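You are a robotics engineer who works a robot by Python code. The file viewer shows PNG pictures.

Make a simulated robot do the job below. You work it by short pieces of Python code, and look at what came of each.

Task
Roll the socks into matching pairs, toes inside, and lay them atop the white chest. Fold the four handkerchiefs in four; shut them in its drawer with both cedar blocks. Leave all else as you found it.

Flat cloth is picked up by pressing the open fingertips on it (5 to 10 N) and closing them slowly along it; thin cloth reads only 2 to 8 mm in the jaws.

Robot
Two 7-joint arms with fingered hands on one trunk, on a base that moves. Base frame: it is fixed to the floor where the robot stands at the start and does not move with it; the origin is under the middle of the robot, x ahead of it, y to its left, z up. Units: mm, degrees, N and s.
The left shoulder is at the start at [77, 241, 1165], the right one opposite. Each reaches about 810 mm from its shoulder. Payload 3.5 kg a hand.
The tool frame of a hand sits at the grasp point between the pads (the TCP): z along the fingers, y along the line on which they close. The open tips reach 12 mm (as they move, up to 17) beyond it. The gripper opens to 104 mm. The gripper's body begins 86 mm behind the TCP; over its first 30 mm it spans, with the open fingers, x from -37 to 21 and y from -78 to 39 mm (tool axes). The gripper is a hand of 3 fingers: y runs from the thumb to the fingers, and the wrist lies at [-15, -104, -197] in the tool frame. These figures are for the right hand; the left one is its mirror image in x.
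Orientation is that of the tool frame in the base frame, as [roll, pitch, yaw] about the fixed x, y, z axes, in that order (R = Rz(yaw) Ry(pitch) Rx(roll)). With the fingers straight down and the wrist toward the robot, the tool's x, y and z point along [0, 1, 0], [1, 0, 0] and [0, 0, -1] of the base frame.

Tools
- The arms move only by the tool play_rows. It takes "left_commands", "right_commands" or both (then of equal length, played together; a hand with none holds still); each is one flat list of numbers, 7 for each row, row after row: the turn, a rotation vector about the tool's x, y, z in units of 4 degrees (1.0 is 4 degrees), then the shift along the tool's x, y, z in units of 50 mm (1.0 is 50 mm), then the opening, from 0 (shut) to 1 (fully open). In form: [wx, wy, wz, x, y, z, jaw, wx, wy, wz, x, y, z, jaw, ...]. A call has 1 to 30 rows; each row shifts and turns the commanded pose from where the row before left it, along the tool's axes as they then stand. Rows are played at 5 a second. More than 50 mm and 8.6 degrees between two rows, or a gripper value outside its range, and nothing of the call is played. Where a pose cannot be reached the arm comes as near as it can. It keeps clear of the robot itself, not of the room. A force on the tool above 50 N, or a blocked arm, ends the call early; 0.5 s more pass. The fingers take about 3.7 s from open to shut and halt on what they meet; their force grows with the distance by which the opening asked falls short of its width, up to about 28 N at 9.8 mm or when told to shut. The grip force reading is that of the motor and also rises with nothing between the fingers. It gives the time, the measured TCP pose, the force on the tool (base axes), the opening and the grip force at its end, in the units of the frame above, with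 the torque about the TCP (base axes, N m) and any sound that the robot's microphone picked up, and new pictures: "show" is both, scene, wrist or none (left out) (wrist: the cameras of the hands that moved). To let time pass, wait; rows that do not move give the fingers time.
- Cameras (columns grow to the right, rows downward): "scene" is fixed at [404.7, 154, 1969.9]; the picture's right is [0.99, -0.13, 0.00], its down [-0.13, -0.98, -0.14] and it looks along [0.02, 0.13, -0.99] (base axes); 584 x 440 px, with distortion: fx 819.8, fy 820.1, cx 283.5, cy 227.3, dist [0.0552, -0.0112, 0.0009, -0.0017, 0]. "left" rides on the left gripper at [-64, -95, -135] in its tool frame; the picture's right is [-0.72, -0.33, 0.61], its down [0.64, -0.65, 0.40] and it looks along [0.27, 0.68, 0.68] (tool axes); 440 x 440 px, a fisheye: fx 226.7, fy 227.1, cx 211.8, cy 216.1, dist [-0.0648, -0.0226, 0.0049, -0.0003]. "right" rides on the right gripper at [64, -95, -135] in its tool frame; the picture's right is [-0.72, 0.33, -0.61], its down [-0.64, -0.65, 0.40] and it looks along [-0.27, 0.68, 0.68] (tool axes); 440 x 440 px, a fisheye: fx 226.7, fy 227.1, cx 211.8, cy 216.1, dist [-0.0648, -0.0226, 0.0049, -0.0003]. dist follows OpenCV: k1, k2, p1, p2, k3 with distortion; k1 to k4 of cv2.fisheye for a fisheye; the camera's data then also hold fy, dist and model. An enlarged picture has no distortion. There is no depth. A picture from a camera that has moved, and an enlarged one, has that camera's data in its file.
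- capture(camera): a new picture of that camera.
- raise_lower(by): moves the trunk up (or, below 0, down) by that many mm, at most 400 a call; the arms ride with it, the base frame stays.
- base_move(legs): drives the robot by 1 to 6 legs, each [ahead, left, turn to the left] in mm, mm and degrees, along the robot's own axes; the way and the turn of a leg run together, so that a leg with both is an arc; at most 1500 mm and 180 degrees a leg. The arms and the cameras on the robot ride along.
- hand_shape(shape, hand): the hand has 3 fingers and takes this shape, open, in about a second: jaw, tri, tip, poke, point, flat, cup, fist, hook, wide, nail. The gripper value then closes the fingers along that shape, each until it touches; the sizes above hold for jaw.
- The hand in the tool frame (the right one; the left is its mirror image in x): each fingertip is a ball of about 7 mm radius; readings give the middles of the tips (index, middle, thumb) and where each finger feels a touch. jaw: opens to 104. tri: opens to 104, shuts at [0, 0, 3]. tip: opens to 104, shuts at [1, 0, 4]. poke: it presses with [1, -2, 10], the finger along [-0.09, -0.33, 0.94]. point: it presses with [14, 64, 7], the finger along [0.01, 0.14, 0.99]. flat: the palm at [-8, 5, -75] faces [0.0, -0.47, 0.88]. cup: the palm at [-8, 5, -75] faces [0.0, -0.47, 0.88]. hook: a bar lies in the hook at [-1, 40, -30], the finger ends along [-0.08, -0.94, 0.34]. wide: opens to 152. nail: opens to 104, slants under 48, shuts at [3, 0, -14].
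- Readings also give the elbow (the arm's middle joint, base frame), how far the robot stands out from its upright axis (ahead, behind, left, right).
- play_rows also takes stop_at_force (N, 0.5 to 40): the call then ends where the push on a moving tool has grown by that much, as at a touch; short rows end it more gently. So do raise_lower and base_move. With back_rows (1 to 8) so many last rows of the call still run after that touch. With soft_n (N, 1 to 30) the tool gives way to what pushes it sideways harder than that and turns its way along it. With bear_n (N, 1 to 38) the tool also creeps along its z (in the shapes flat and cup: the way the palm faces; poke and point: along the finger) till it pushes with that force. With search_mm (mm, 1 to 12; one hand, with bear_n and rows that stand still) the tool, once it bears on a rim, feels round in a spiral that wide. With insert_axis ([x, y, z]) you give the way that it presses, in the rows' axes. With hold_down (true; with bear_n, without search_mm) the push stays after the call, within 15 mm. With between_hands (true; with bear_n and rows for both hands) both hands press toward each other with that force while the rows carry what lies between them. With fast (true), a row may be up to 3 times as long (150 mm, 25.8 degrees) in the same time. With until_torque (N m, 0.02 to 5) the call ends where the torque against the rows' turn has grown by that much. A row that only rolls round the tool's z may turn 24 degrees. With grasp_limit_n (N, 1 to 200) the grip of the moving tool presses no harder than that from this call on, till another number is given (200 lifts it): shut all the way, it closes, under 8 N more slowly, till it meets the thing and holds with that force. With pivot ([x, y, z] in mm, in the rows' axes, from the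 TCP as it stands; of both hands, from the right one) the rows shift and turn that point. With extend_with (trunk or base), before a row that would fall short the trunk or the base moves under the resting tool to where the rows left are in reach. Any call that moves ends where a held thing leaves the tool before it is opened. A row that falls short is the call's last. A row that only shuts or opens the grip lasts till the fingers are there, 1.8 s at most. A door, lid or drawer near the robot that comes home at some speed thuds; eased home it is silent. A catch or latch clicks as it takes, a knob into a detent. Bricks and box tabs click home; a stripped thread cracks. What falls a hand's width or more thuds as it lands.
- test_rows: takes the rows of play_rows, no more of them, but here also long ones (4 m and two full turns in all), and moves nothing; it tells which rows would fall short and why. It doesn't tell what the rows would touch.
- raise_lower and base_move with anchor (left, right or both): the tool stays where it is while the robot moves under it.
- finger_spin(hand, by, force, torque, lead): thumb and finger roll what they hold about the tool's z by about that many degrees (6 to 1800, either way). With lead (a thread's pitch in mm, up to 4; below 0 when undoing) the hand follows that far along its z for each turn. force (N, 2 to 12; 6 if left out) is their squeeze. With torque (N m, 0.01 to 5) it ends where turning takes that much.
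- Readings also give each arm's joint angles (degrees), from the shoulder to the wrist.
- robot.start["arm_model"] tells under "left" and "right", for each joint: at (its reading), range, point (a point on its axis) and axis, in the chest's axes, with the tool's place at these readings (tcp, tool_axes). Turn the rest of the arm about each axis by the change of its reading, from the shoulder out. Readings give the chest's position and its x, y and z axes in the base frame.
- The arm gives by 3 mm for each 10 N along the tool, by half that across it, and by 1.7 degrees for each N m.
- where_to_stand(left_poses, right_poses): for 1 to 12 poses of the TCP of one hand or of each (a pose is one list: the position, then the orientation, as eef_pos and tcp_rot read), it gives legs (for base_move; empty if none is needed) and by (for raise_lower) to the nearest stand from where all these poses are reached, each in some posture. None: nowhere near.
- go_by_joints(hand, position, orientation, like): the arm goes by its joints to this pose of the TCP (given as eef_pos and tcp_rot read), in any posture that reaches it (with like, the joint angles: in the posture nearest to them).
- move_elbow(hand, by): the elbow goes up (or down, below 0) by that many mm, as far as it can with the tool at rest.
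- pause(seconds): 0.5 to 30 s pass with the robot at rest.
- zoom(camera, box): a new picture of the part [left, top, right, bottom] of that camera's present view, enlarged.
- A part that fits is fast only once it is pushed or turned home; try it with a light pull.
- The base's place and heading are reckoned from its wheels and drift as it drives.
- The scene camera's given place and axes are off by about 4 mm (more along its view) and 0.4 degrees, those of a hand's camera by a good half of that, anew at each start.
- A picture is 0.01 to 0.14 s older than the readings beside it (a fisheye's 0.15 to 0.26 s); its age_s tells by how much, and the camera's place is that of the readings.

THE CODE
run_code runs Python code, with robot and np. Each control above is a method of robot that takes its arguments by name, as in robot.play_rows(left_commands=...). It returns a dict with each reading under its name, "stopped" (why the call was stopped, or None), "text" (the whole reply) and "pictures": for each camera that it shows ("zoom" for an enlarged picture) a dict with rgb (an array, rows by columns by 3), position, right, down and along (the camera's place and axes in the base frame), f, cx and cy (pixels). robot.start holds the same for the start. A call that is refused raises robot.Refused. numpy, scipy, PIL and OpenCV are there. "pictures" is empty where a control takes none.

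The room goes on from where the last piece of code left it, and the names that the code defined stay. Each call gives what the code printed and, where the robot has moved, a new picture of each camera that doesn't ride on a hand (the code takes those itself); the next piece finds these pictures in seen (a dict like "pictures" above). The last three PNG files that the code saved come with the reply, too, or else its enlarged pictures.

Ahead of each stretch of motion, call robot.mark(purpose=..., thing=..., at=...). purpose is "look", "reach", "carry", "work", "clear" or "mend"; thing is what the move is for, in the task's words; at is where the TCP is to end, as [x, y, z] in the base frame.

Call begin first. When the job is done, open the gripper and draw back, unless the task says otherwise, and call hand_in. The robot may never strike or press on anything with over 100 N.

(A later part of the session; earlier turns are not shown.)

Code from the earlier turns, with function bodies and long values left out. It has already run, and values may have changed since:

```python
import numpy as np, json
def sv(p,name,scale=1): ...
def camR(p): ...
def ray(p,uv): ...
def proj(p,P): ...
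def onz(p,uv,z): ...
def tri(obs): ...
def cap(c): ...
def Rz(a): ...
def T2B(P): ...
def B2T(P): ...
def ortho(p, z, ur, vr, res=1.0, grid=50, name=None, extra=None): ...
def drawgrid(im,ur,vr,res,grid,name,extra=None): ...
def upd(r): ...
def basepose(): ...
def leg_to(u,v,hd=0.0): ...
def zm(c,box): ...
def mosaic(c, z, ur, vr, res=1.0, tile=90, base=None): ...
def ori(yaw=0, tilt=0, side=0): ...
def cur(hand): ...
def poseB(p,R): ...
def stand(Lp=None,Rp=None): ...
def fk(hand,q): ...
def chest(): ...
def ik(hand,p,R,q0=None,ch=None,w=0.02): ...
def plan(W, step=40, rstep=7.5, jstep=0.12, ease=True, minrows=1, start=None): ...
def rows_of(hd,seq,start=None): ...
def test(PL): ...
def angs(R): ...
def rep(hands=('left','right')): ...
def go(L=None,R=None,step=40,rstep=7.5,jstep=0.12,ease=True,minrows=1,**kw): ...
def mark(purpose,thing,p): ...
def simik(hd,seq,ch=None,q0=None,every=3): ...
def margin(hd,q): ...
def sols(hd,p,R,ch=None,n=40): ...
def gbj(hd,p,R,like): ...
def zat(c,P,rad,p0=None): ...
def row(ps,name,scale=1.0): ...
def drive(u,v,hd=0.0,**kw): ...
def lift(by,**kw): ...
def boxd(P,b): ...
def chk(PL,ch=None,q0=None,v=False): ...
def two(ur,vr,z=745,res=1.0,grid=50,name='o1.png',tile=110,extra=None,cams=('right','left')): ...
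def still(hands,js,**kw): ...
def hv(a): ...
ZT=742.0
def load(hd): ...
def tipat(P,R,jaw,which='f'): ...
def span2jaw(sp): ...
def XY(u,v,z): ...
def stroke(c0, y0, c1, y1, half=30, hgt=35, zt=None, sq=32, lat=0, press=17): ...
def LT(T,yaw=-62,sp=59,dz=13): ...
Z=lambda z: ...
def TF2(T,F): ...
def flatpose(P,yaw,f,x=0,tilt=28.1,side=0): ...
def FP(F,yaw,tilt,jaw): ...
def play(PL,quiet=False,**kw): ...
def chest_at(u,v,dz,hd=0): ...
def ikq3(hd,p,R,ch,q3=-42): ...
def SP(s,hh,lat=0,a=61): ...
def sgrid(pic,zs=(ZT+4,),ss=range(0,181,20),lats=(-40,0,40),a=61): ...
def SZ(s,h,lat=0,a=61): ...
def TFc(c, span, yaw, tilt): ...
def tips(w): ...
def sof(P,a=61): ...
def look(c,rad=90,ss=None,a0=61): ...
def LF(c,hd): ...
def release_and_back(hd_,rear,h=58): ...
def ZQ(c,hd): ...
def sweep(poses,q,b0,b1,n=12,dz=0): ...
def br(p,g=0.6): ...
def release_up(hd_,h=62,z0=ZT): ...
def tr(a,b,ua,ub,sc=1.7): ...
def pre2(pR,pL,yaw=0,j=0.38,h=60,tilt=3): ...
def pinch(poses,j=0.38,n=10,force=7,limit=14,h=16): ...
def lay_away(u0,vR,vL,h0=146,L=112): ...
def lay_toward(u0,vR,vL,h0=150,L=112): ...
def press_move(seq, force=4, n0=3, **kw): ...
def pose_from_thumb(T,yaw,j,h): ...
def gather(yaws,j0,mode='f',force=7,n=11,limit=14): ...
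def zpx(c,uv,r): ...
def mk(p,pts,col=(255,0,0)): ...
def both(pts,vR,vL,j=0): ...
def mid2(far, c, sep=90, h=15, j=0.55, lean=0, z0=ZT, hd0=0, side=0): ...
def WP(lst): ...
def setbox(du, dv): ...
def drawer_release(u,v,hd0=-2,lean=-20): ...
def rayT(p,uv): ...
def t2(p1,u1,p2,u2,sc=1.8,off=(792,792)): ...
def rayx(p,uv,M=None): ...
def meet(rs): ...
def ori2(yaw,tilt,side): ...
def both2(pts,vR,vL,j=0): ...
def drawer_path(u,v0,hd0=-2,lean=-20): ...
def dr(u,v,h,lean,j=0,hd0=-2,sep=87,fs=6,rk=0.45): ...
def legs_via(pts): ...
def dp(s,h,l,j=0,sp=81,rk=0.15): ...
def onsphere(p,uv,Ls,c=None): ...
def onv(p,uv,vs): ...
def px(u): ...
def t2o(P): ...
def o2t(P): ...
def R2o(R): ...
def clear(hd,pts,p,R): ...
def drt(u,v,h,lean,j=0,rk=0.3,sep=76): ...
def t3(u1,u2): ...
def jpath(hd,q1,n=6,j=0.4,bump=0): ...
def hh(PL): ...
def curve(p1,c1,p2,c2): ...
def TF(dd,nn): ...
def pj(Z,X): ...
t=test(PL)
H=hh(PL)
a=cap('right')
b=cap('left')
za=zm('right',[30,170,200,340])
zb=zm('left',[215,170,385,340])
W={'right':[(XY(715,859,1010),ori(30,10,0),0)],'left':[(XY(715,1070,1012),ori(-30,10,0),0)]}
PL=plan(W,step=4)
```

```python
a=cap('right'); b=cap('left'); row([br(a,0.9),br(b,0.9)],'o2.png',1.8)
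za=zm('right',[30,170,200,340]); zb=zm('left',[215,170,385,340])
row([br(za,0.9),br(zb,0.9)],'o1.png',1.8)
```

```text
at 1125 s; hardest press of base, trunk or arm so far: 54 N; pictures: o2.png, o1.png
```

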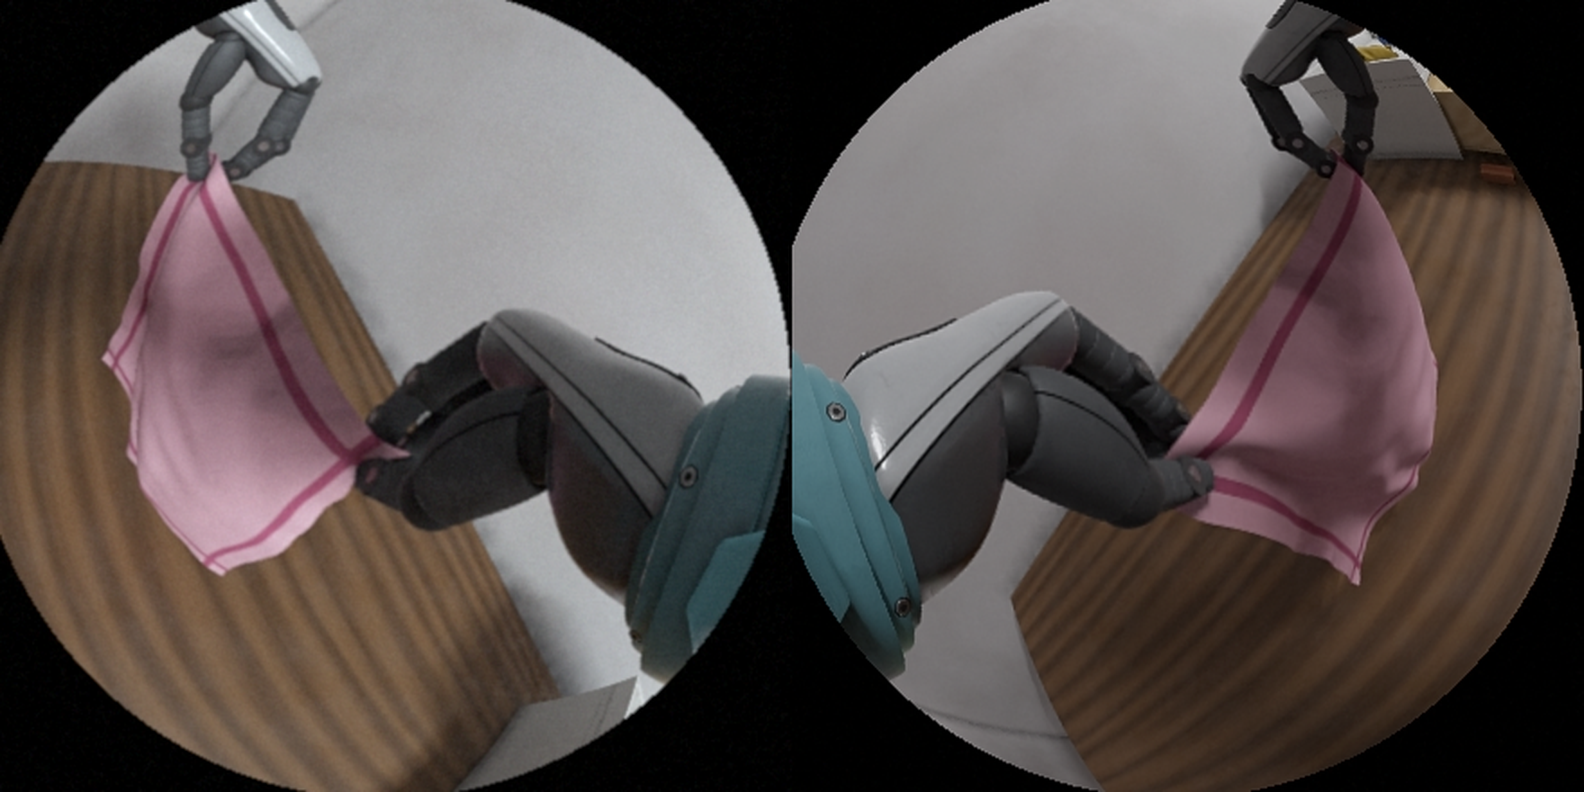

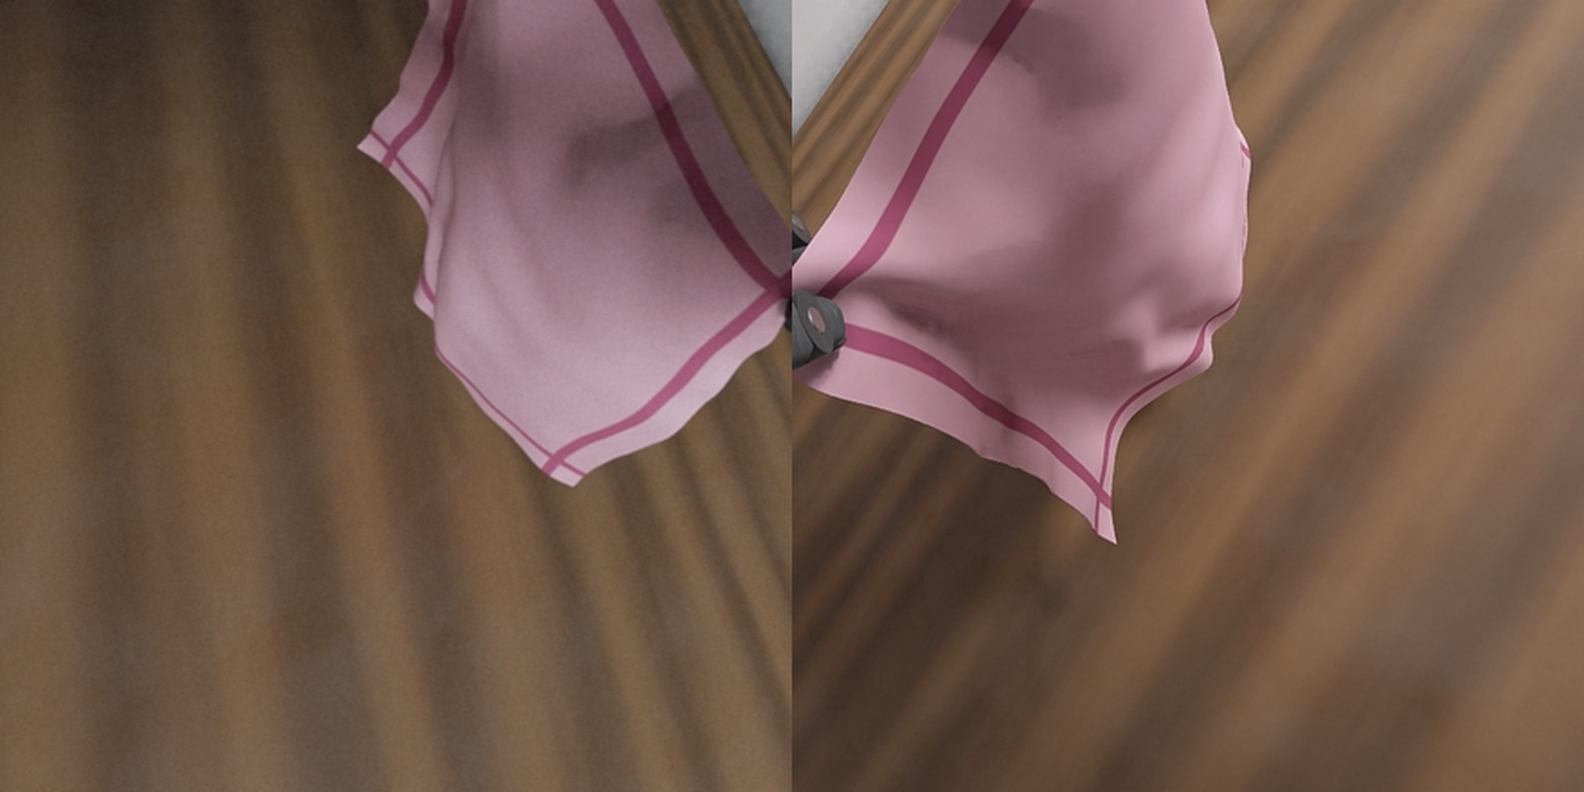

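```python
print('L tip',tr(za,zb,(357,147),(1116,544),1.8),'L cross',tr(za,zb,(394,155),(1101,497),1.8))
print('bulge',tr(za,zb,(416,300),(1212,365),1.8))
print('R stripe end',tr(za,zb,(583,476),(1240,146),1.8))
print('R tip',[B2T(onz(za,np.array([[574,487]])/1.8,z))[0].round(0) for z in (760,770,780)])
A=dict(a); B=dict(b)
print('R top cross',tr(a,b,(352,459),(1358,182),1.8))
def curve2(p1,c1,p2,c2):
    c2=np.array(c2,float); s=np.r_[0,np.cumsum(np.linalg.norm(np.diff(c2,axis=0),axis=1))]; ss=np.linspace(0,s[-1],200); C=np.stack([np.interp(ss,s,c2[:,0]),np.interp(ss,s,c2[:,1])],1)
    for u in c1:
        best=min(((tri([(p1,np.array(u)/1.8),(p2,(c-[792,0])/1.8)])) for c in C),key=lambda x:x[1][0]); print('  ',u,B2T(best[0]).round(0),np.round(best[1],1))
for u in ((228,238),(262,315),(290,385),(325,437)): print(u,[ (lambda o,d:(o+d*(uu-o[0])/d[0]).round(0))(*rayx(a,np.array(u)/1.8)) for uu in (710,718)])
```

```text
L tip (array([ 702., 1085.,  770.]), array([1.4, 1.4])) L cross (array([ 713., 1069.,  782.]), array([2.2, 2.2]))
bulge (array([698., 980., 764.]), array([2.1, 2.1]))
R stripe end (array([736., 842., 763.]), array([6.1, 6.1]))
R tip [array([736., 839., 760.]), array([732., 839., 770.]), array([728., 840., 780.])]
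R top cross (array([ 710.,  866., 1007.]), array([1.4, 1.4]))
(228, 238) [array([ 710., 1000., 1007.]), array([ 718., 1009., 1000.])]
(262, 315) [array([ 710.,  947., 1004.]), array([718., 953., 996.])]
(290, 385) [array([710., 910., 999.]), array([718., 914., 991.])]
(325, 437) [array([ 710.,  881., 1002.]), array([718., 882., 994.])]
at 1125 s; hardest press of base, trunk or arm so far: 54 N; pictures: none, as the robot has not moved
```

```python
vR,vL=857,1072
pts=[(714,262,30,12,0,0),(737,240,30,16,0,0),(771,218,30,22,0,0),(824,177,30,32,0,0),(886,124,30,42,0,0)]
W=both2(pts,vR,vL); W['right']=[(p+[0,0,2],R,j) for p,R,j in W['right']]
PL=plan(W,step=18,rstep=5); chk(PL); t=test(PL); print(t.split('\n')[0])
if t.startswith('every'):
    mark('work','pink handkerchief',XY(886,vR,ZT+124))
    play(PL)
    two((660,940),(790,1140),z=745,res=0.5,name='o1.png')
    a=cap('right'); b=cap('left'); row([br(a,0.9),br(b,0.9)],'o2.png',1.8)
```

```text
right rows 15 ikerr 0.0 jmargin 11 clear ('cam-table', 135, 14) q [ 75.  36. -98.  89. -41. -25. 117.] elb [ 540.  548. 1055.]
left rows 15 ikerr 0.0 jmargin 3 clear ('cam-table', 133, 14) q [ 58.  49. -77.  98. -34. -24. 100.] elb [ 538. 1393. 1024.]
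every row is in reach
right p [885.3 857.4 867.1] yaw/tilt/side [30.  42.   0.1] F [ 0.2 -1.3  1. ] w 4.2 grip 14.3 tips [[6.8, 8.1, 2.6], [-11.1, 4.1, 1.9], [-0.1, -0.9, 0.6]] q [74.2, 35.6, -96.8, 88.7, -40.9, -24.9, 116.7] elb [ 538.  549. 1053.]
left p [ 885.6 1072.2  865.4] yaw/tilt/side [-30.3  41.7  -0.1] F [-1.1  1.3 -0.4] w 4.5 grip 14.7 tips [[-4.0, 8.0, 2.6], [10.0, 7.9, 2.4], [-0.5, -6.4, 2.4]] q [58.9, 48.8, -78.5, 98.1, -35.0, -24.3, 102.0] elb [ 540. 1393. 1029.]
t 1128.8 stopped None []
at 1129 s; hardest press of base, trunk or arm so far: 54 N; pictures: scene, o1.png, o2.png
```

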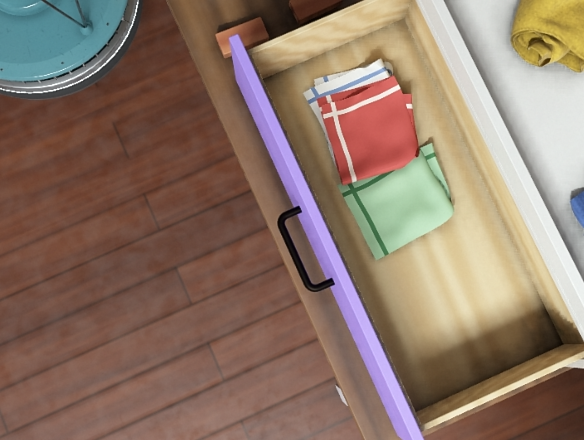

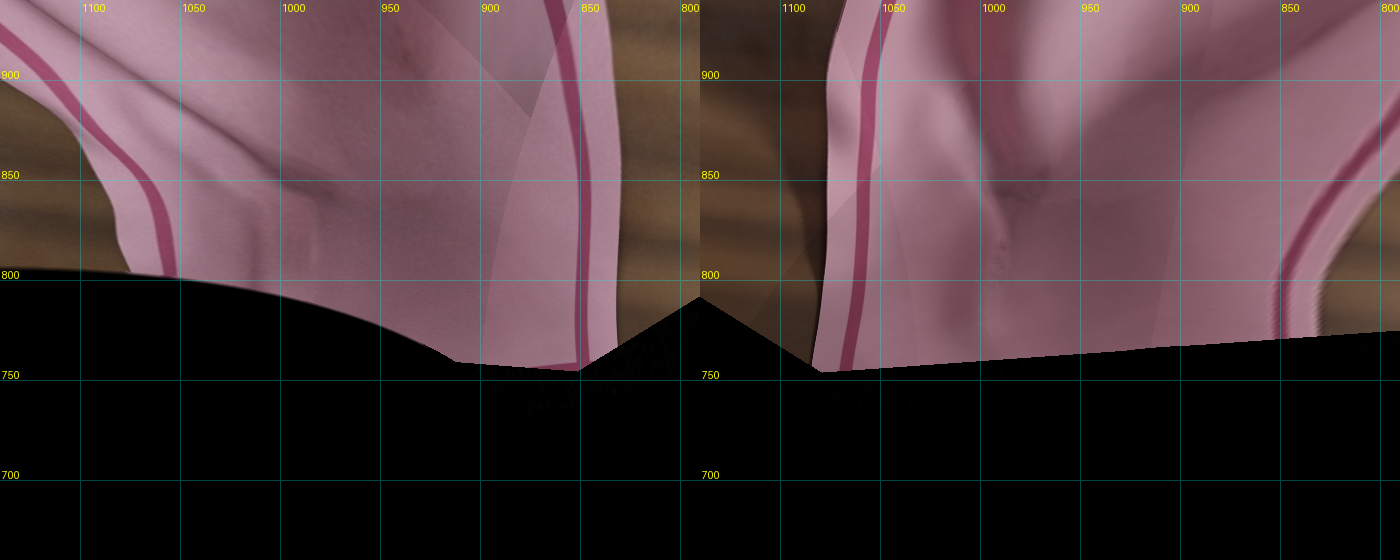

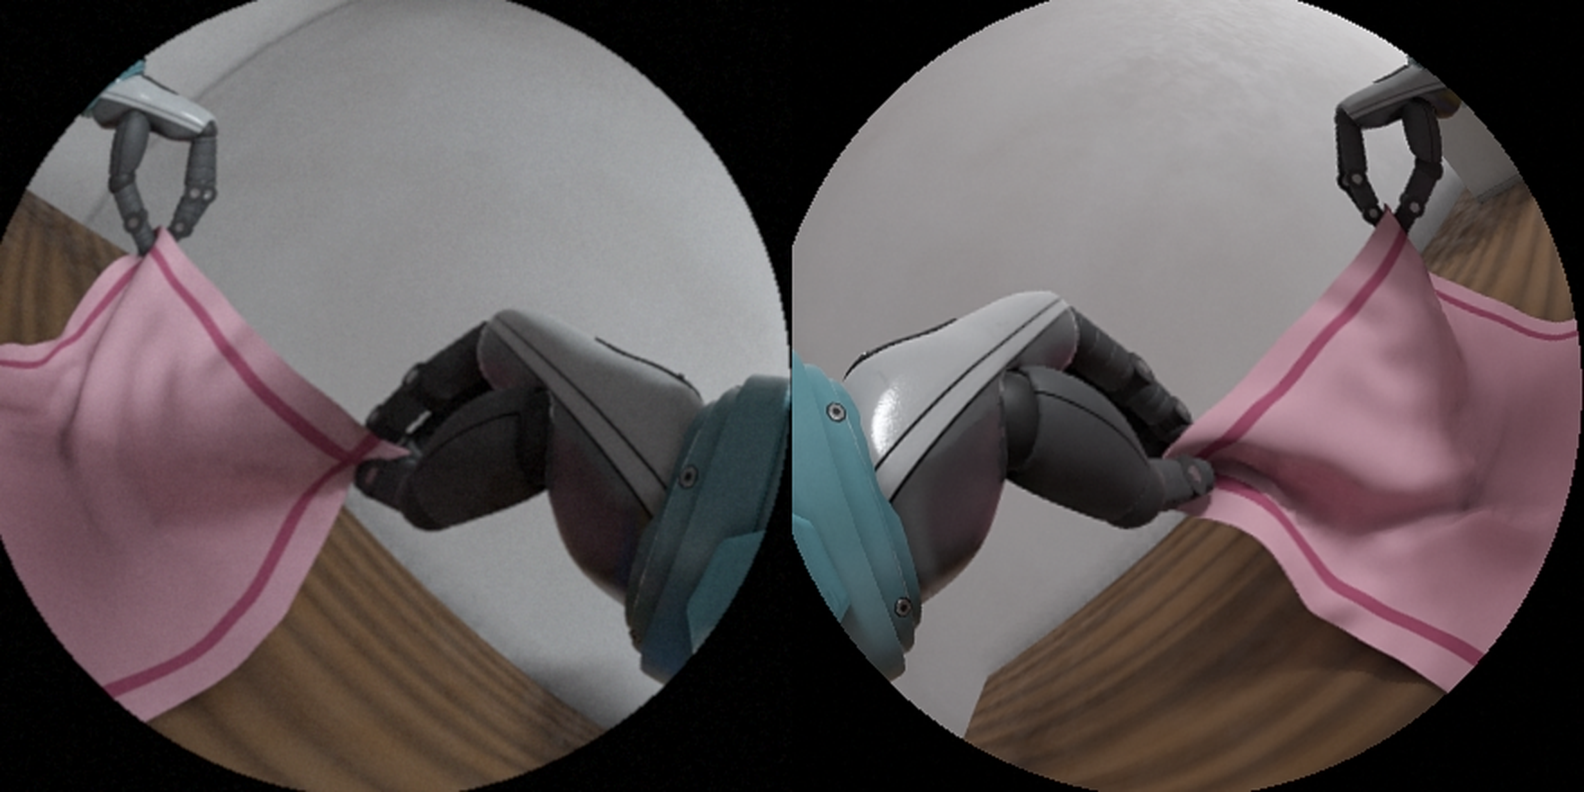

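```python
vR,vL=848,1067
pts=[(884,113,30,42,0,0),(862,110,30,41,0,0),(826,98,30,38,0,0),(794,74,30,36,0,0),(772,48,30,35,0,0)]
W=both2(pts,vR,vL); W['right'][0]=(W['right'][0][0]+[0,5,0],)+W['right'][0][1:]; W['left'][0]=(W['left'][0][0]+[0,3,0],)+W['left'][0][1:]
PL=plan(W,step=16,rstep=5); chk(PL); t=test(PL); print(t.split('\n')[0])
if t.startswith('every'):
    mark('work','pink handkerchief',XY(772,vR,ZT+48))
    play(PL)
    two((660,940),(790,1140),z=745,res=0.5,name='o1.png')
    a=cap('right'); b=cap('left'); row([br(a,0.9),br(b,0.9)],'o2.png',1.8)
```

```text
right rows 11 ikerr 0.0 jmargin 40 clear ('hand-table', 68, 10) q [  67.   43. -104.  104.  -41.  -37.  111.] elb [ 498.  519. 1032.]
left rows 11 ikerr 0.0 jmargin 32 clear ('hand-table', 68, 10) q [ 47.  53. -84. 111. -40. -37. 100.] elb [ 499. 1410. 1007.]
every row is in reach
right p [772.  848.1 790.1] yaw/tilt/side [29.7 34.8  0.2] F [ 0.7 -1.6  1.4] w 4.2 grip 14.3 tips [[6.8, 8.1, 2.6], [-11.1, 4.1, 1.9], [0.1, 0.2, -0.2]] q [66.2, 43.1, -103.6, 104.6, -40.0, -36.7, 109.6] elb [ 497.  519. 1030.]
left p [ 772.6 1066.5  789.8] yaw/tilt/side [-29.8  35.2   0.4] F [-0.8  1.5 -0.3] w 4.5 grip 14.2 tips [[-4.0, 8.0, 2.6], [10.0, 7.9, 2.4], [-0.5, -6.4, 2.4]] q [46.8, 52.4, -83.3, 111.3, -40.1, -37.5, 99.2] elb [ 498. 1409. 1004.]
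t 1131.5 stopped None []
at 1132 s; hardest press of base, trunk or arm so far: 54 N; pictures: scene, o1.png, o2.png
```

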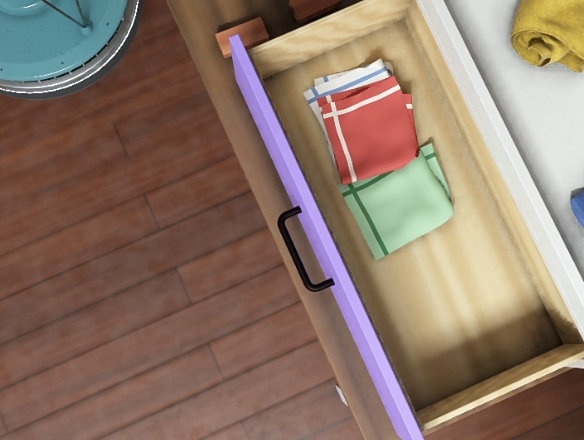

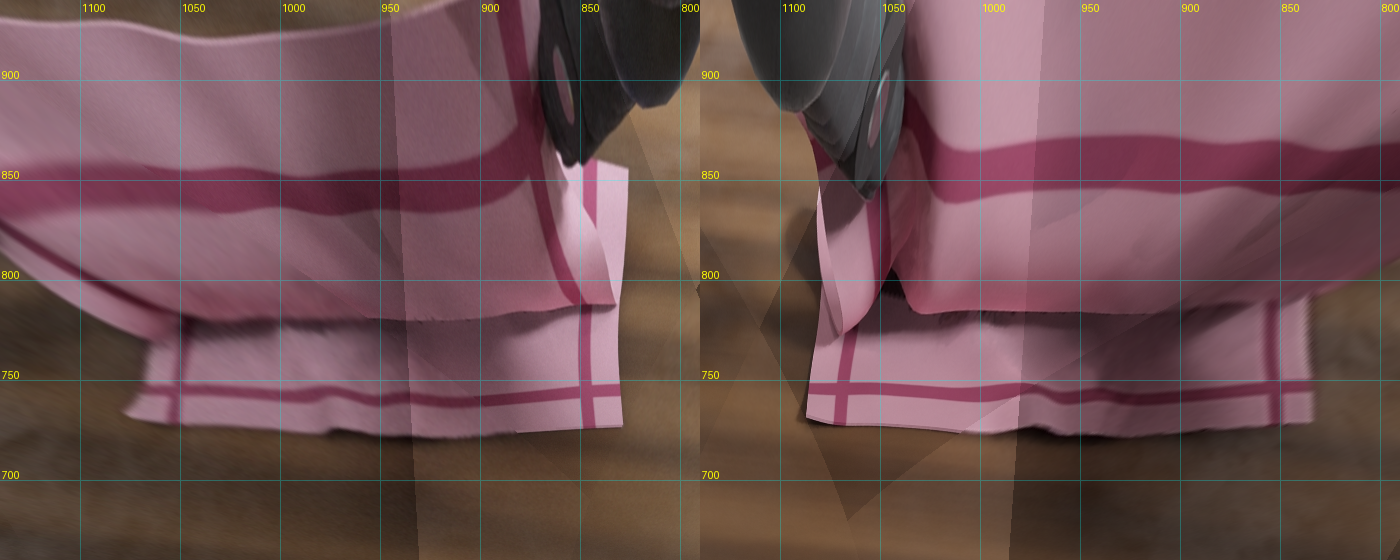

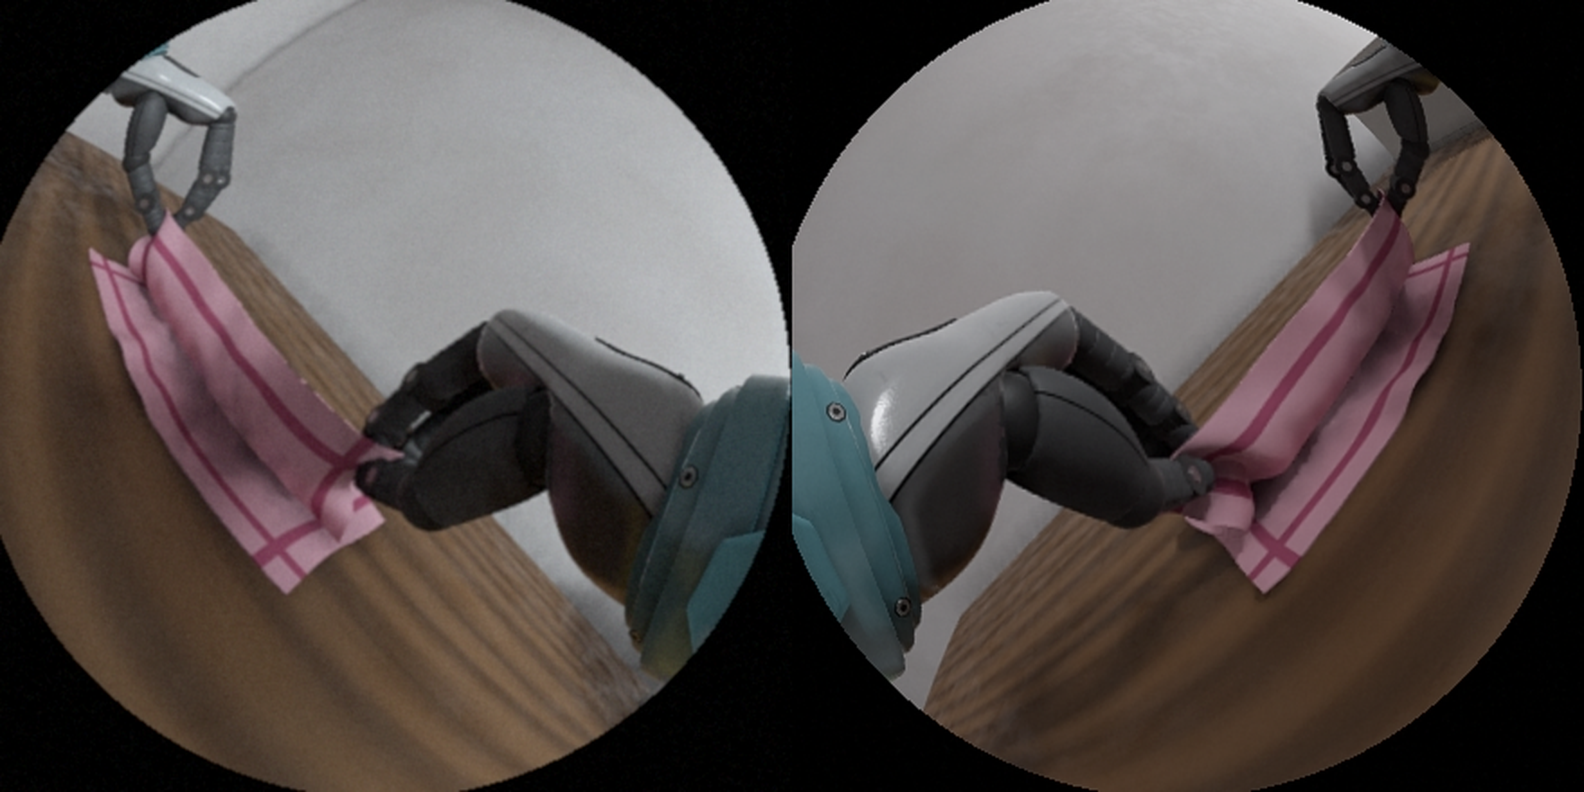

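```python
W={'right':[(XY(755,846,ZT+41),ori(30,35),0),(XY(745,845,ZT+29),ori(30,35),0),(XY(743,845,ZT+19),ori(30,35),0)],
   'left':[(XY(755,1066,ZT+41),ori(-30,35),0),(XY(745,1066,ZT+29),ori(-30,35),0),(XY(743,1066,ZT+19),ori(-30,35),0)]}
PL=plan(W,step=10,rstep=5); chk(PL); t=test(PL); print(t.split('\n')[0])
if t.startswith('every'):
    mark('work','pink handkerchief',XY(743,845,ZT+19))
    play(PL)
    a=cap('right'); b=cap('left'); row([br(a,0.9),br(b,0.9)],'o1.png',1.8)
    pr=cur('right')[0]; pl=cur('left')[0]
    mark('clear','pink handkerchief',pr+[-18,-45,12])
    PL=plan({'right':[(pr+[0,0,4],None,0.22)],'left':[(pl+[0,0,4],None,0.22)]},jstep=0.06,minrows=5); play(PL,quiet=True)
    PL=plan({'right':[(pr+[-6,-14,6],None,0.26),(pr+[-18,-45,12],None,0.28)],'left':[(pl+[-6,14,6],None,0.26),(pl+[-18,45,12],None,0.28)]},step=12); chk(PL); play(PL)
    a=cap('right'); b=cap('left'); row([br(a,0.9),br(b,0.9)],'o2.png',1.8)
```

```text
right rows 6 ikerr 0.0 jmargin 37 clear ('hand-table', 39, 5) q [  60.   44. -104.  104.  -48.  -39.  113.] elb [ 481.  517. 1012.]
left rows 6 ikerr 0.0 jmargin 31 clear ('hand-table', 39, 5) q [ 41.  52. -84. 110. -49. -39. 104.] elb [ 482. 1408.  990.]
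every row is in reach
right p [742.6 844.7 761.4] yaw/tilt/side [30.3 34.9 -0.2] F [ 0.8 -1.3  1.2] w 4.2 grip 13.8 tips [[6.8, 8.1, 2.6], [-11.1, 4.1, 1.9], [0.1, 0.2, -0.2]] q [60.8, 43.9, -104.2, 104.4, -48.5, -38.6, 113.4] elb [ 481.  516. 1014.]
left p [ 743.  1066.   760.7] yaw/tilt/side [-29.8  35.2  -0.2] F [-0.6  0.9 -0.1] w 4.5 grip 14.1 tips [[-4.0, 8.0, 2.6], [10.0, 7.9, 2.4], [-0.5, -6.4, 2.4]] q [41.3, 51.7, -84.3, 110.3, -49.1, -39.5, 104.8] elb [ 483. 1408.  990.]
t 1133.0 stopped None []
right rows 5 ikerr 0.0 jmargin 34 clear ('hand-table', 44, 0) q [  60.   53. -104.  110.  -54.  -36.  117.] elb [ 451.  483. 1033.]
left rows 5 ikerr 0.0 jmargin 29 clear ('hand-table', 43, 0) q [ 39.  61. -83. 115. -55. -37. 111.] elb [ 459. 1441. 1018.]
right p [724.  799.9 772.6] yaw/tilt/side [30.3 34.9 -0.2] F [ 0.4 -0.8  1.5] w 29.0 grip 0.0 tips [[7.0, 21.7, 4.1], [-10.7, 22.7, 4.0], [0.2, -22.0, 3.5]] q [60.5, 53.1, -104.2, 109.5, -54.3, -35.7, 117.6] elb [ 452.  483. 1033.]
left p [ 725.1 1111.   772.4] yaw/tilt/side [-29.9  35.2  -0.2] F [-0.8  0.9 -0.6] w 27.3 grip 0.0 tips [[-5.6, 22.1, 3.8], [10.7, 20.7, 3.5], [0.8, -21.7, 3.1]] q [37.7, 60.8, -82.1, 115.3, -54.8, -37.1, 110.6] elb [ 458. 1441. 1017.]
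t 1136.8 stopped None []
at 1137 s; hardest press of base, trunk or arm so far: 54 N; pictures: scene, o1.png, o2.png
```

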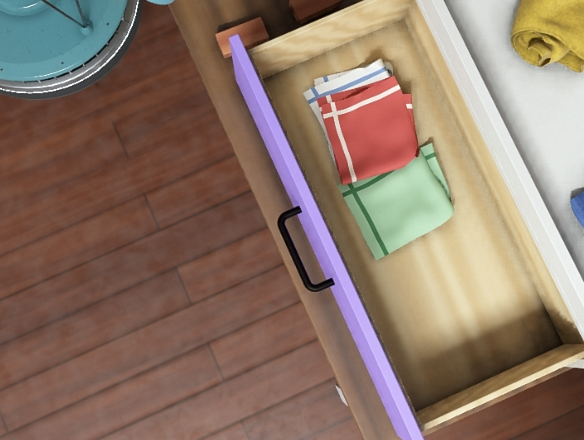

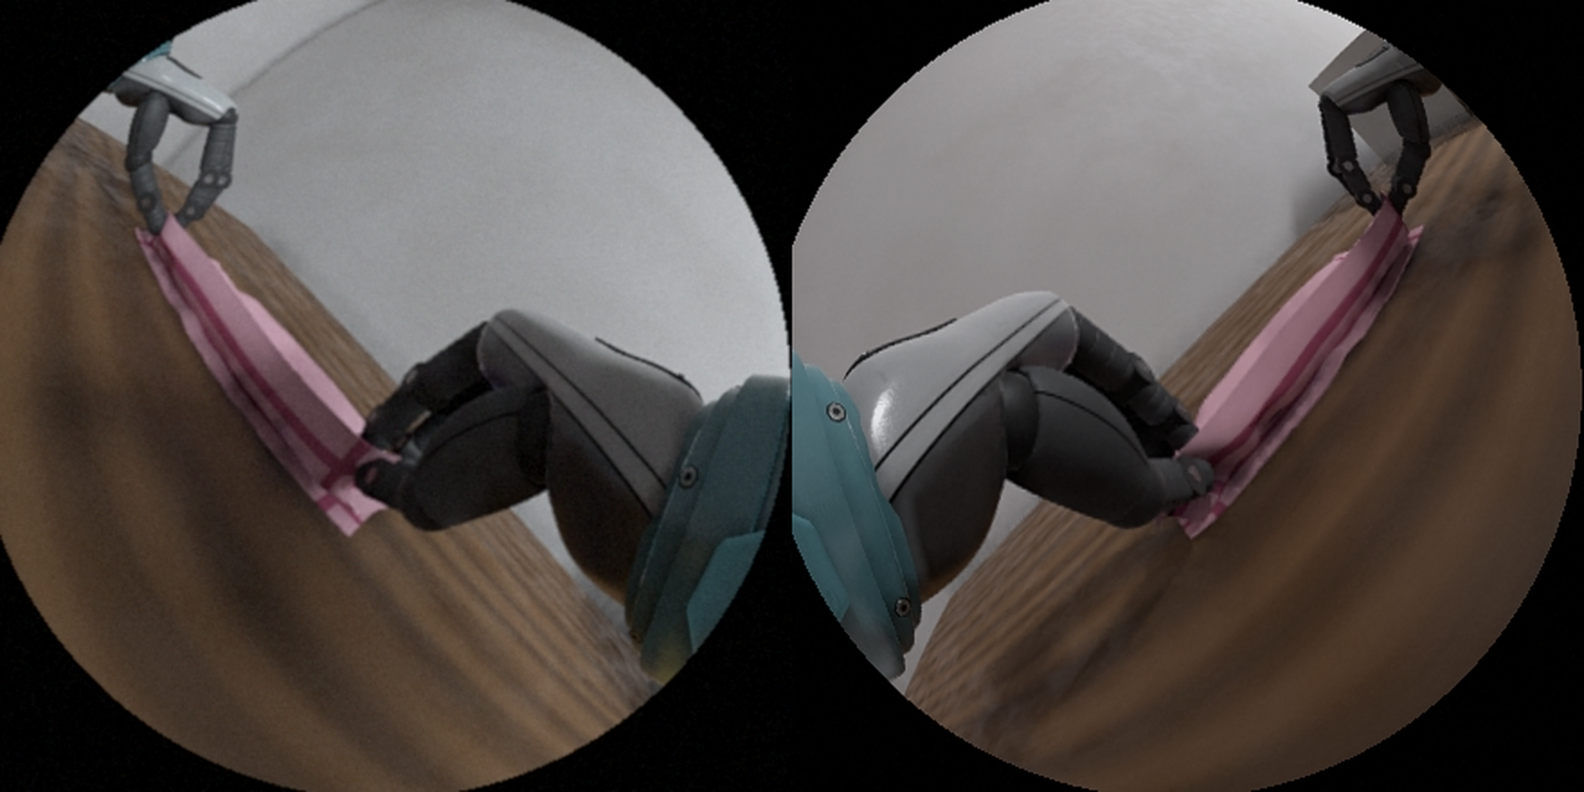

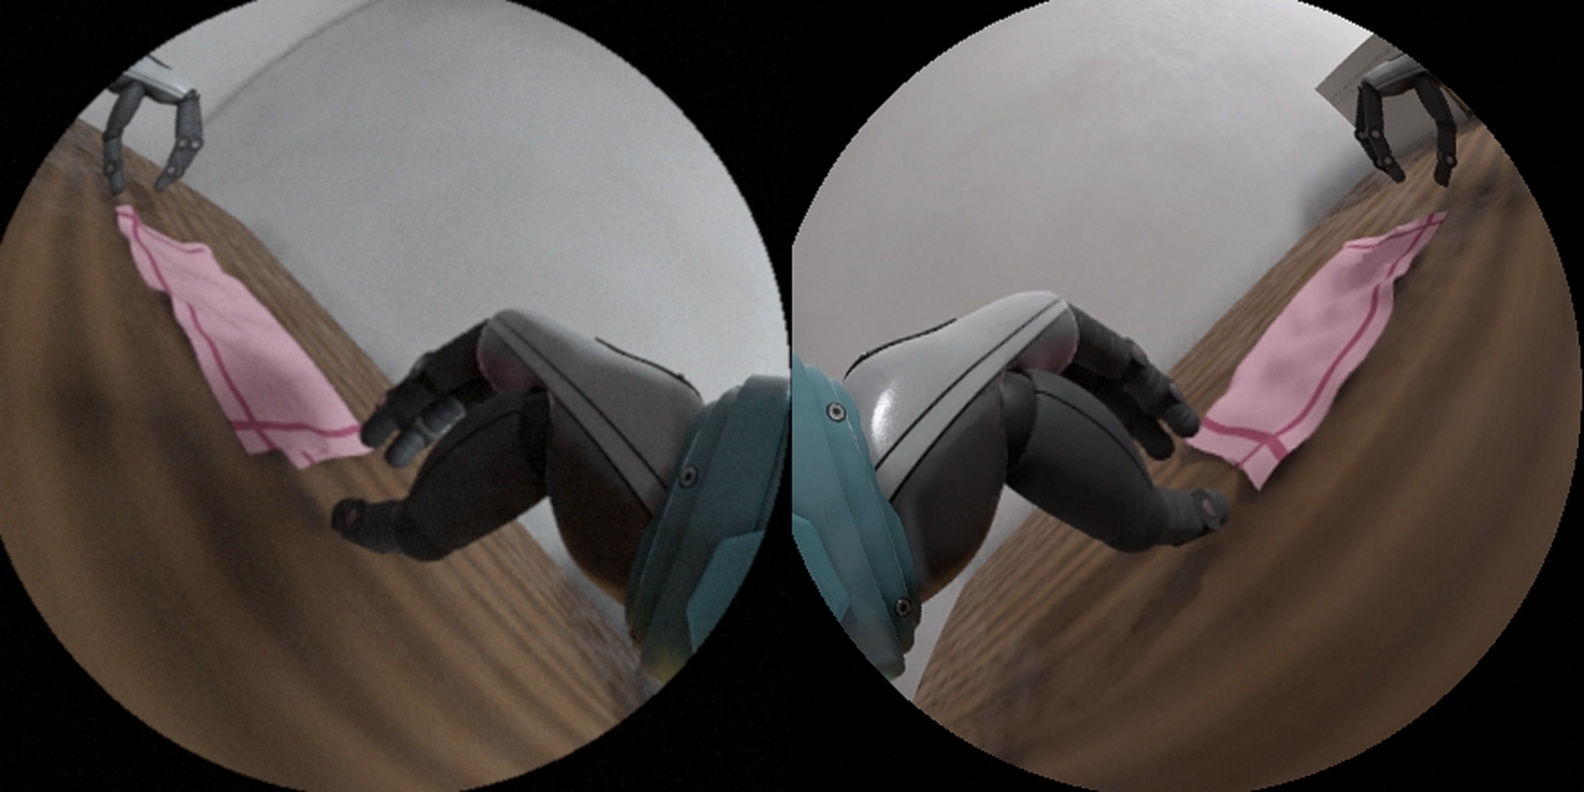

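```python
pr=cur('right')[0]; pl=cur('left')[0]
m1=mid2('right',(764,958),sep=78,h=115,j=0.55,hd0=0)
W={'right':[(pr+[10,10,45],ori(42,26),0.33),(XY(778,880,ZT+115),ori(70,10),0.45),m1['right']],
   'left':[(pl+[0,-10,45],ori(-42,26),0.33),(XY(725,1032,ZT+115),ori(-68,10),0.45),m1['left']]}
PL=plan(W,step=30,rstep=7); chk(PL); t=test(PL); print(t.split('\n')[0])
if t.startswith('every'):
    mark('reach','pink handkerchief',XY(825,958,ZT+115))
    play(PL)
    drive(280,963,-4.3)
    two((680,900),(790,1130),z=748,res=0.45,name='o1.png')
    rep(['right','left'])
```

```text
right rows 12 ikerr 0.0 jmargin 15 clear ('hand-table', 68, 0) q [ 105.    3. -129.   59.  -21.   42.  106.] elb [ 617.  703. 1178.]
left rows 12 ikerr 0.1 jmargin 2 clear ('hand-table', 67, 0) q [ 121.   13. -145.   98.   -1.   15.   97.] elb [ 640. 1229. 1256.]
every row is in reach
right p [803.3 957.6 857.7] yaw/tilt/side [90.   0.4 -0.1] F [ 0.5 -0.1  0.7] w 56.0 grip 0.0 tips [[5.9, 35.1, 4.5], [-10.7, 35.4, 4.9], [0.3, -35.9, 2.9]] q [103.5, 4.2, -125.8, 59.6, -25.6, 42.4, 107.9] elb [ 617.  697. 1172.]
left p [725.1 958.1 856.8] yaw/tilt/side [-90.   -0.1  -0.2] F [0.  0.4 0.2] w 56.3 grip 0.1 tips [[-6.4, 36.1, 4.3], [11.3, 34.7, 4.0], [-0.1, -36.0, 2.9]] q [122.1, 11.7, -146.7, 97.4, 6.6, 15.5, 90.8] elb [ 640. 1222. 1260.]
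t 1140.0 stopped None []
base [280.38 961.46] -4.4 stopped None
right p [826.9 954.7 857.4] yaw/tilt/side [90.   0.4 -0.1] F [0.7 0.5 0.4] w 56.0 grip 0.0 tips [[5.9, 35.1, 4.5], [-10.7, 35.4, 4.9], [0.3, -35.9, 2.9]] q [103.5, 4.2, -125.8, 59.6, -25.6, 42.3, 107.8] elb [ 640.  693. 1172.]
left p [748.7 955.5 856.5] yaw/tilt/side [-89.9  -0.1  -0.2] F [-0.5  0.5 -0.1] w 56.3 grip 0.0 tips [[-6.4, 36.1, 4.3], [11.3, 34.7, 4.0], [-0.1, -36.0, 2.9]] q [122.1, 11.8, -146.7, 97.4, 6.6, 15.5, 90.7] elb [ 663. 1220. 1260.]
t 1141.1 stopped None []
at 1141 s; hardest press of base, trunk or arm so far: 54 N; pictures: scene, o1.png
```

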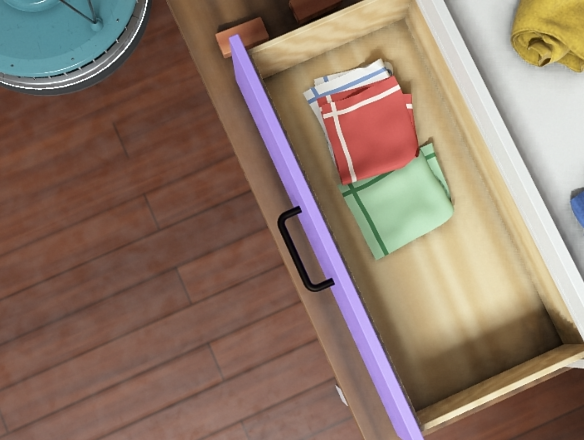

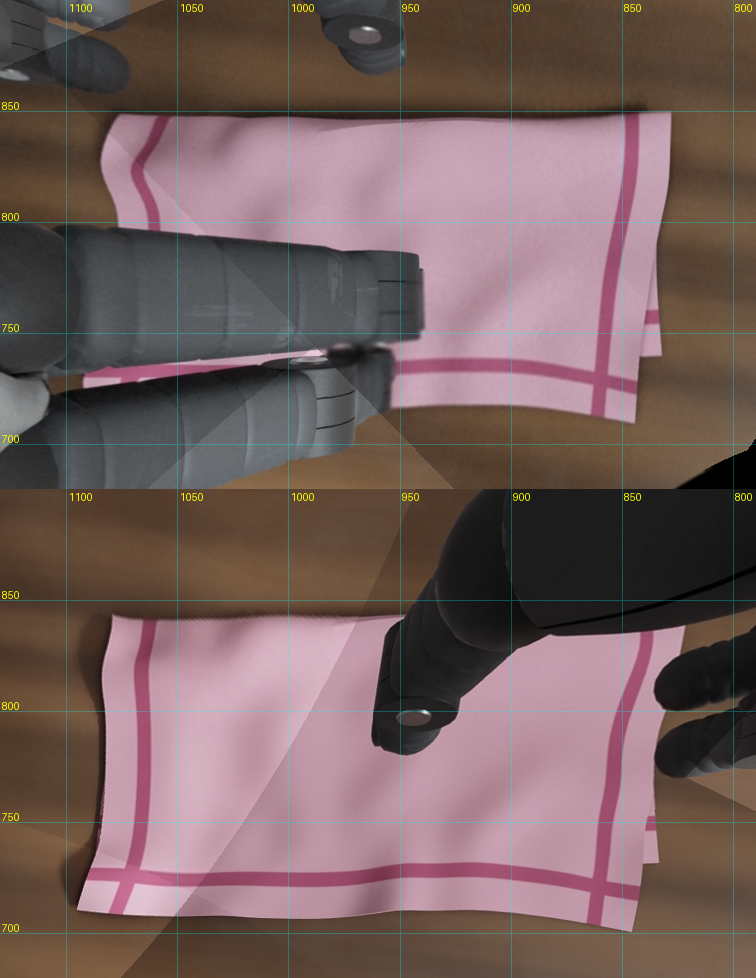

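```python
m2=mid2('right',(787,959),sep=75,h=16,j=0.55,hd0=-3)
PL=plan(WP([mid2('right',(787,958),sep=75,h=55,j=0.55,hd0=-3),m2]),step=22,rstep=6); chk(PL); t=test(PL); print(t.split('\n')[0])
if t.startswith('every'):
    mark('reach','pink handkerchief',m2['right'][0])
    play(PL)
    mark('work','pink handkerchief',m2['right'][0])
    gather({'right':87,'left':-93},0.55,mode='c',n=12)
    a=cap('right'); b=cap('left'); row([br(a,0.9),br(b,0.9)],'o2.png',1.8)
```

```text
right rows 6 ikerr 0.0 jmargin 20 clear ('hand-table', 68, 5) q [  89.   -0. -126.   47.  -26.   39.  102.] elb [ 634.  718. 1098.]
left rows 6 ikerr 0.0 jmargin 2 clear ('hand-table', 68, 5) q [ 104.   13. -143.   85.   -4.   15.   88.] elb [ 678. 1222. 1167.]
every row is in reach
right p [823.4 957.9 758.4] yaw/tilt/side [87.   0.2  0.2] F [0.5 0.3 0.6] w 56.3 grip 0.0 tips [[5.9, 35.1, 4.5], [-10.7, 35.4, 4.9], [0.3, -35.9, 2.9]] q [87.5, 1.0, -120.6, 47.0, -34.6, 40.2, 105.9] elb [ 632.  712. 1090.]
left p [748.7 960.8 758.4] yaw/tilt/side [-93.1  -0.   -0.2] F [-0.5  0.2  0.3] w 56.3 grip 0.1 tips [[-6.4, 36.1, 4.3], [11.3, 34.7, 4.0], [-0.1, -36.0, 2.9]] q [104.4, 12.2, -143.9, 85.4, -1.0, 15.4, 85.5] elb [ 677. 1220. 1169.]
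t 1142.7 stopped None []
right p [824.4 958.2 752.2] yaw/tilt/side [86.8  0.4  0.1] F [1.  0.5 9.6] w 9.8 grip 14.4 tips [[5.7, 8.7, 3.5], [-10.8, 11.2, 3.1], [1.5, -6.1, 0.9]] q [86.1, 0.3, -120.0, 44.6, -34.5, 40.7, 104.6] elb [ 630.  717. 1083.]
left p [749.4 960.5 752.5] yaw/tilt/side [-93.1   0.2   0. ] F [-0.7  1.   7.6] w 10.1 grip 13.8 tips [[-6.3, 10.0, 2.6], [10.5, 12.1, 2.8], [-1.3, -5.6, 1.2]] q [103.1, 12.2, -143.5, 84.1, -1.1, 15.6, 84.9] elb [ 678. 1219. 1163.]
t 1147.4 stopped None []
at 1147 s; hardest press of base, trunk or arm so far: 54 N; pictures: scene, o2.png
```

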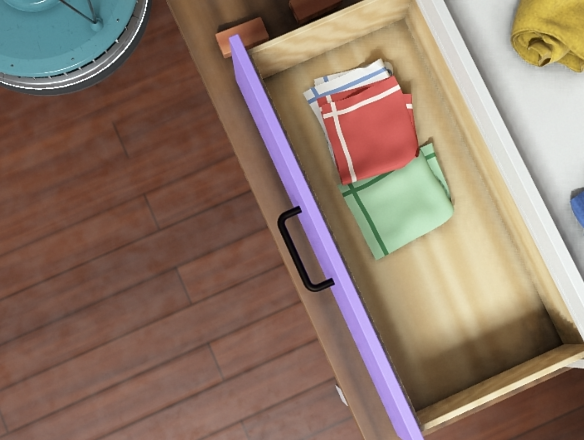

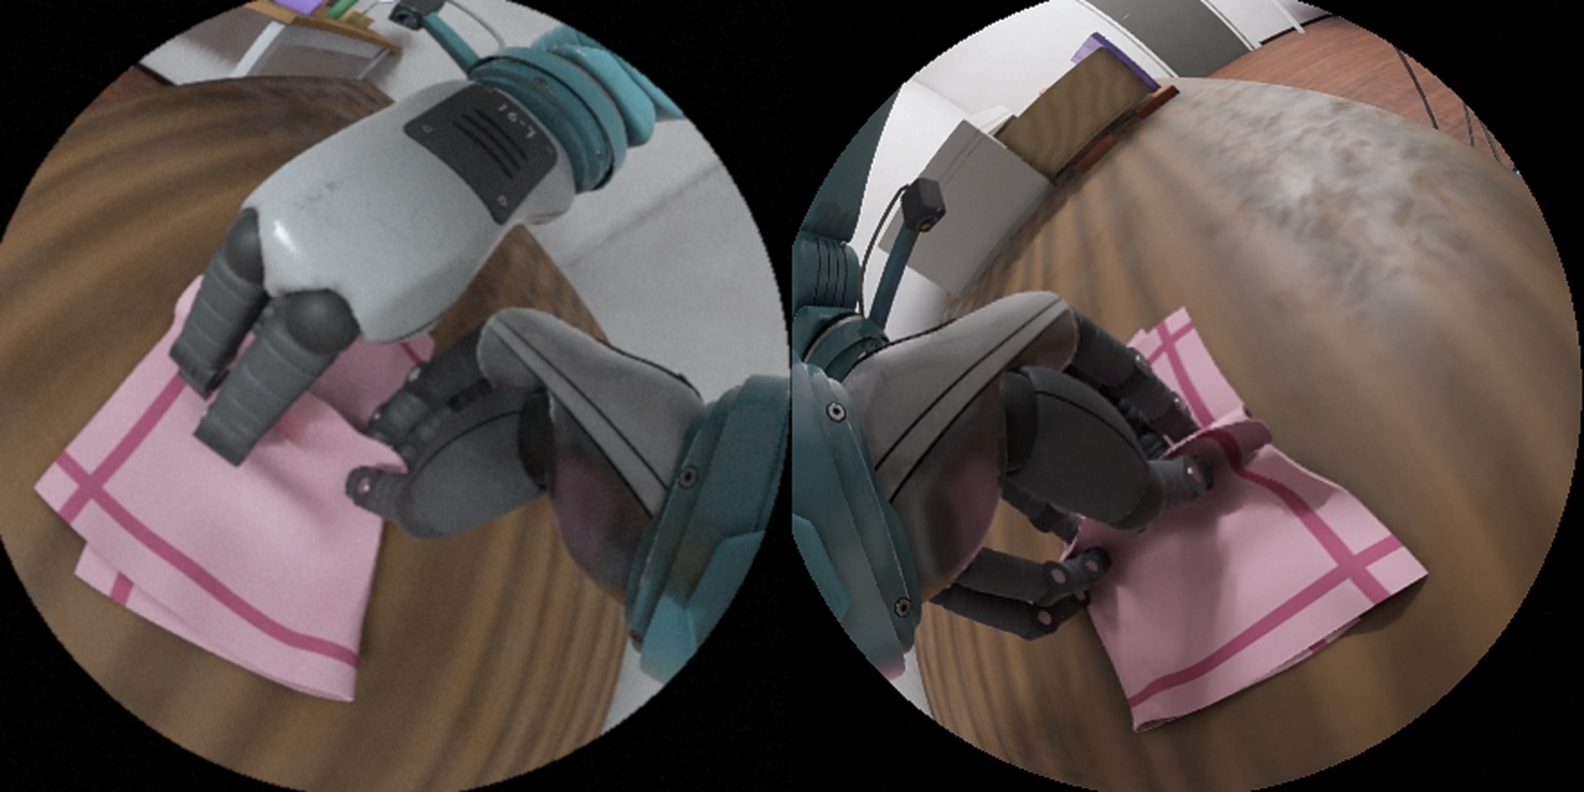

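```python
L=[mid2('right',(787,959),sep=75,h=60,j=0,hd0=-3),mid2('right',(780,959),sep=75,h=160,j=0,hd0=-3),mid2('right',(750,950),sep=75,h=295,j=0,hd0=-6)]
PL=plan(WP(L),step=20,rstep=5); chk(PL); t=test(PL); print(t.split('\n')[0])
if t.startswith('every'):
    mark('work','pink handkerchief',L[-1]['right'][0])
    play(PL)
    za=zm('right',[50,135,260,345]); zb=zm('left',[130,170,330,370])
    row([br(za,0.9),br(zb,0.9)],'o1.png',1.8)
```

```text
right rows 17 ikerr 0.0 jmargin 24 clear ('hand-table', 73, 0) q [ 128.   14. -121.   82.  -30.   45.  132.] elb [ 601.  645. 1296.]
left rows 17 ikerr 0.0 jmargin 2 clear ('hand-table', 74, 0) q [ 149.   15. -143.  106.    3.   34.  106.] elb [ 587. 1243. 1377.]
every row is in reach
right p [ 786.3  946.2 1032.5] yaw/tilt/side [84.  -0.3 -0.4] F [0.9 0.3 0.3] w 8.0 grip 13.8 tips [[5.2, 9.8, 3.0], [-11.4, 9.0, 2.3], [0.8, -6.9, 0.8]] q [128.0, 14.3, -121.0, 83.1, -31.2, 44.1, 132.9] elb [ 602.  645. 1297.]
left p [ 712.   953.3 1033.2] yaw/tilt/side [-96.1  -0.2   0. ] F [-0.4  0.9 -0.4] w 10.1 grip 13.6 tips [[-6.3, 10.0, 2.6], [10.2, 11.9, 3.1], [-1.3, -5.6, 1.2]] q [145.3, 19.2, -137.3, 106.3, -9.9, 33.3, 115.9] elb [ 598. 1260. 1361.]
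t 1151.3 stopped None []
at 1151 s; hardest press of base, trunk or arm so far: 54 N; pictures: scene, o1.png
```

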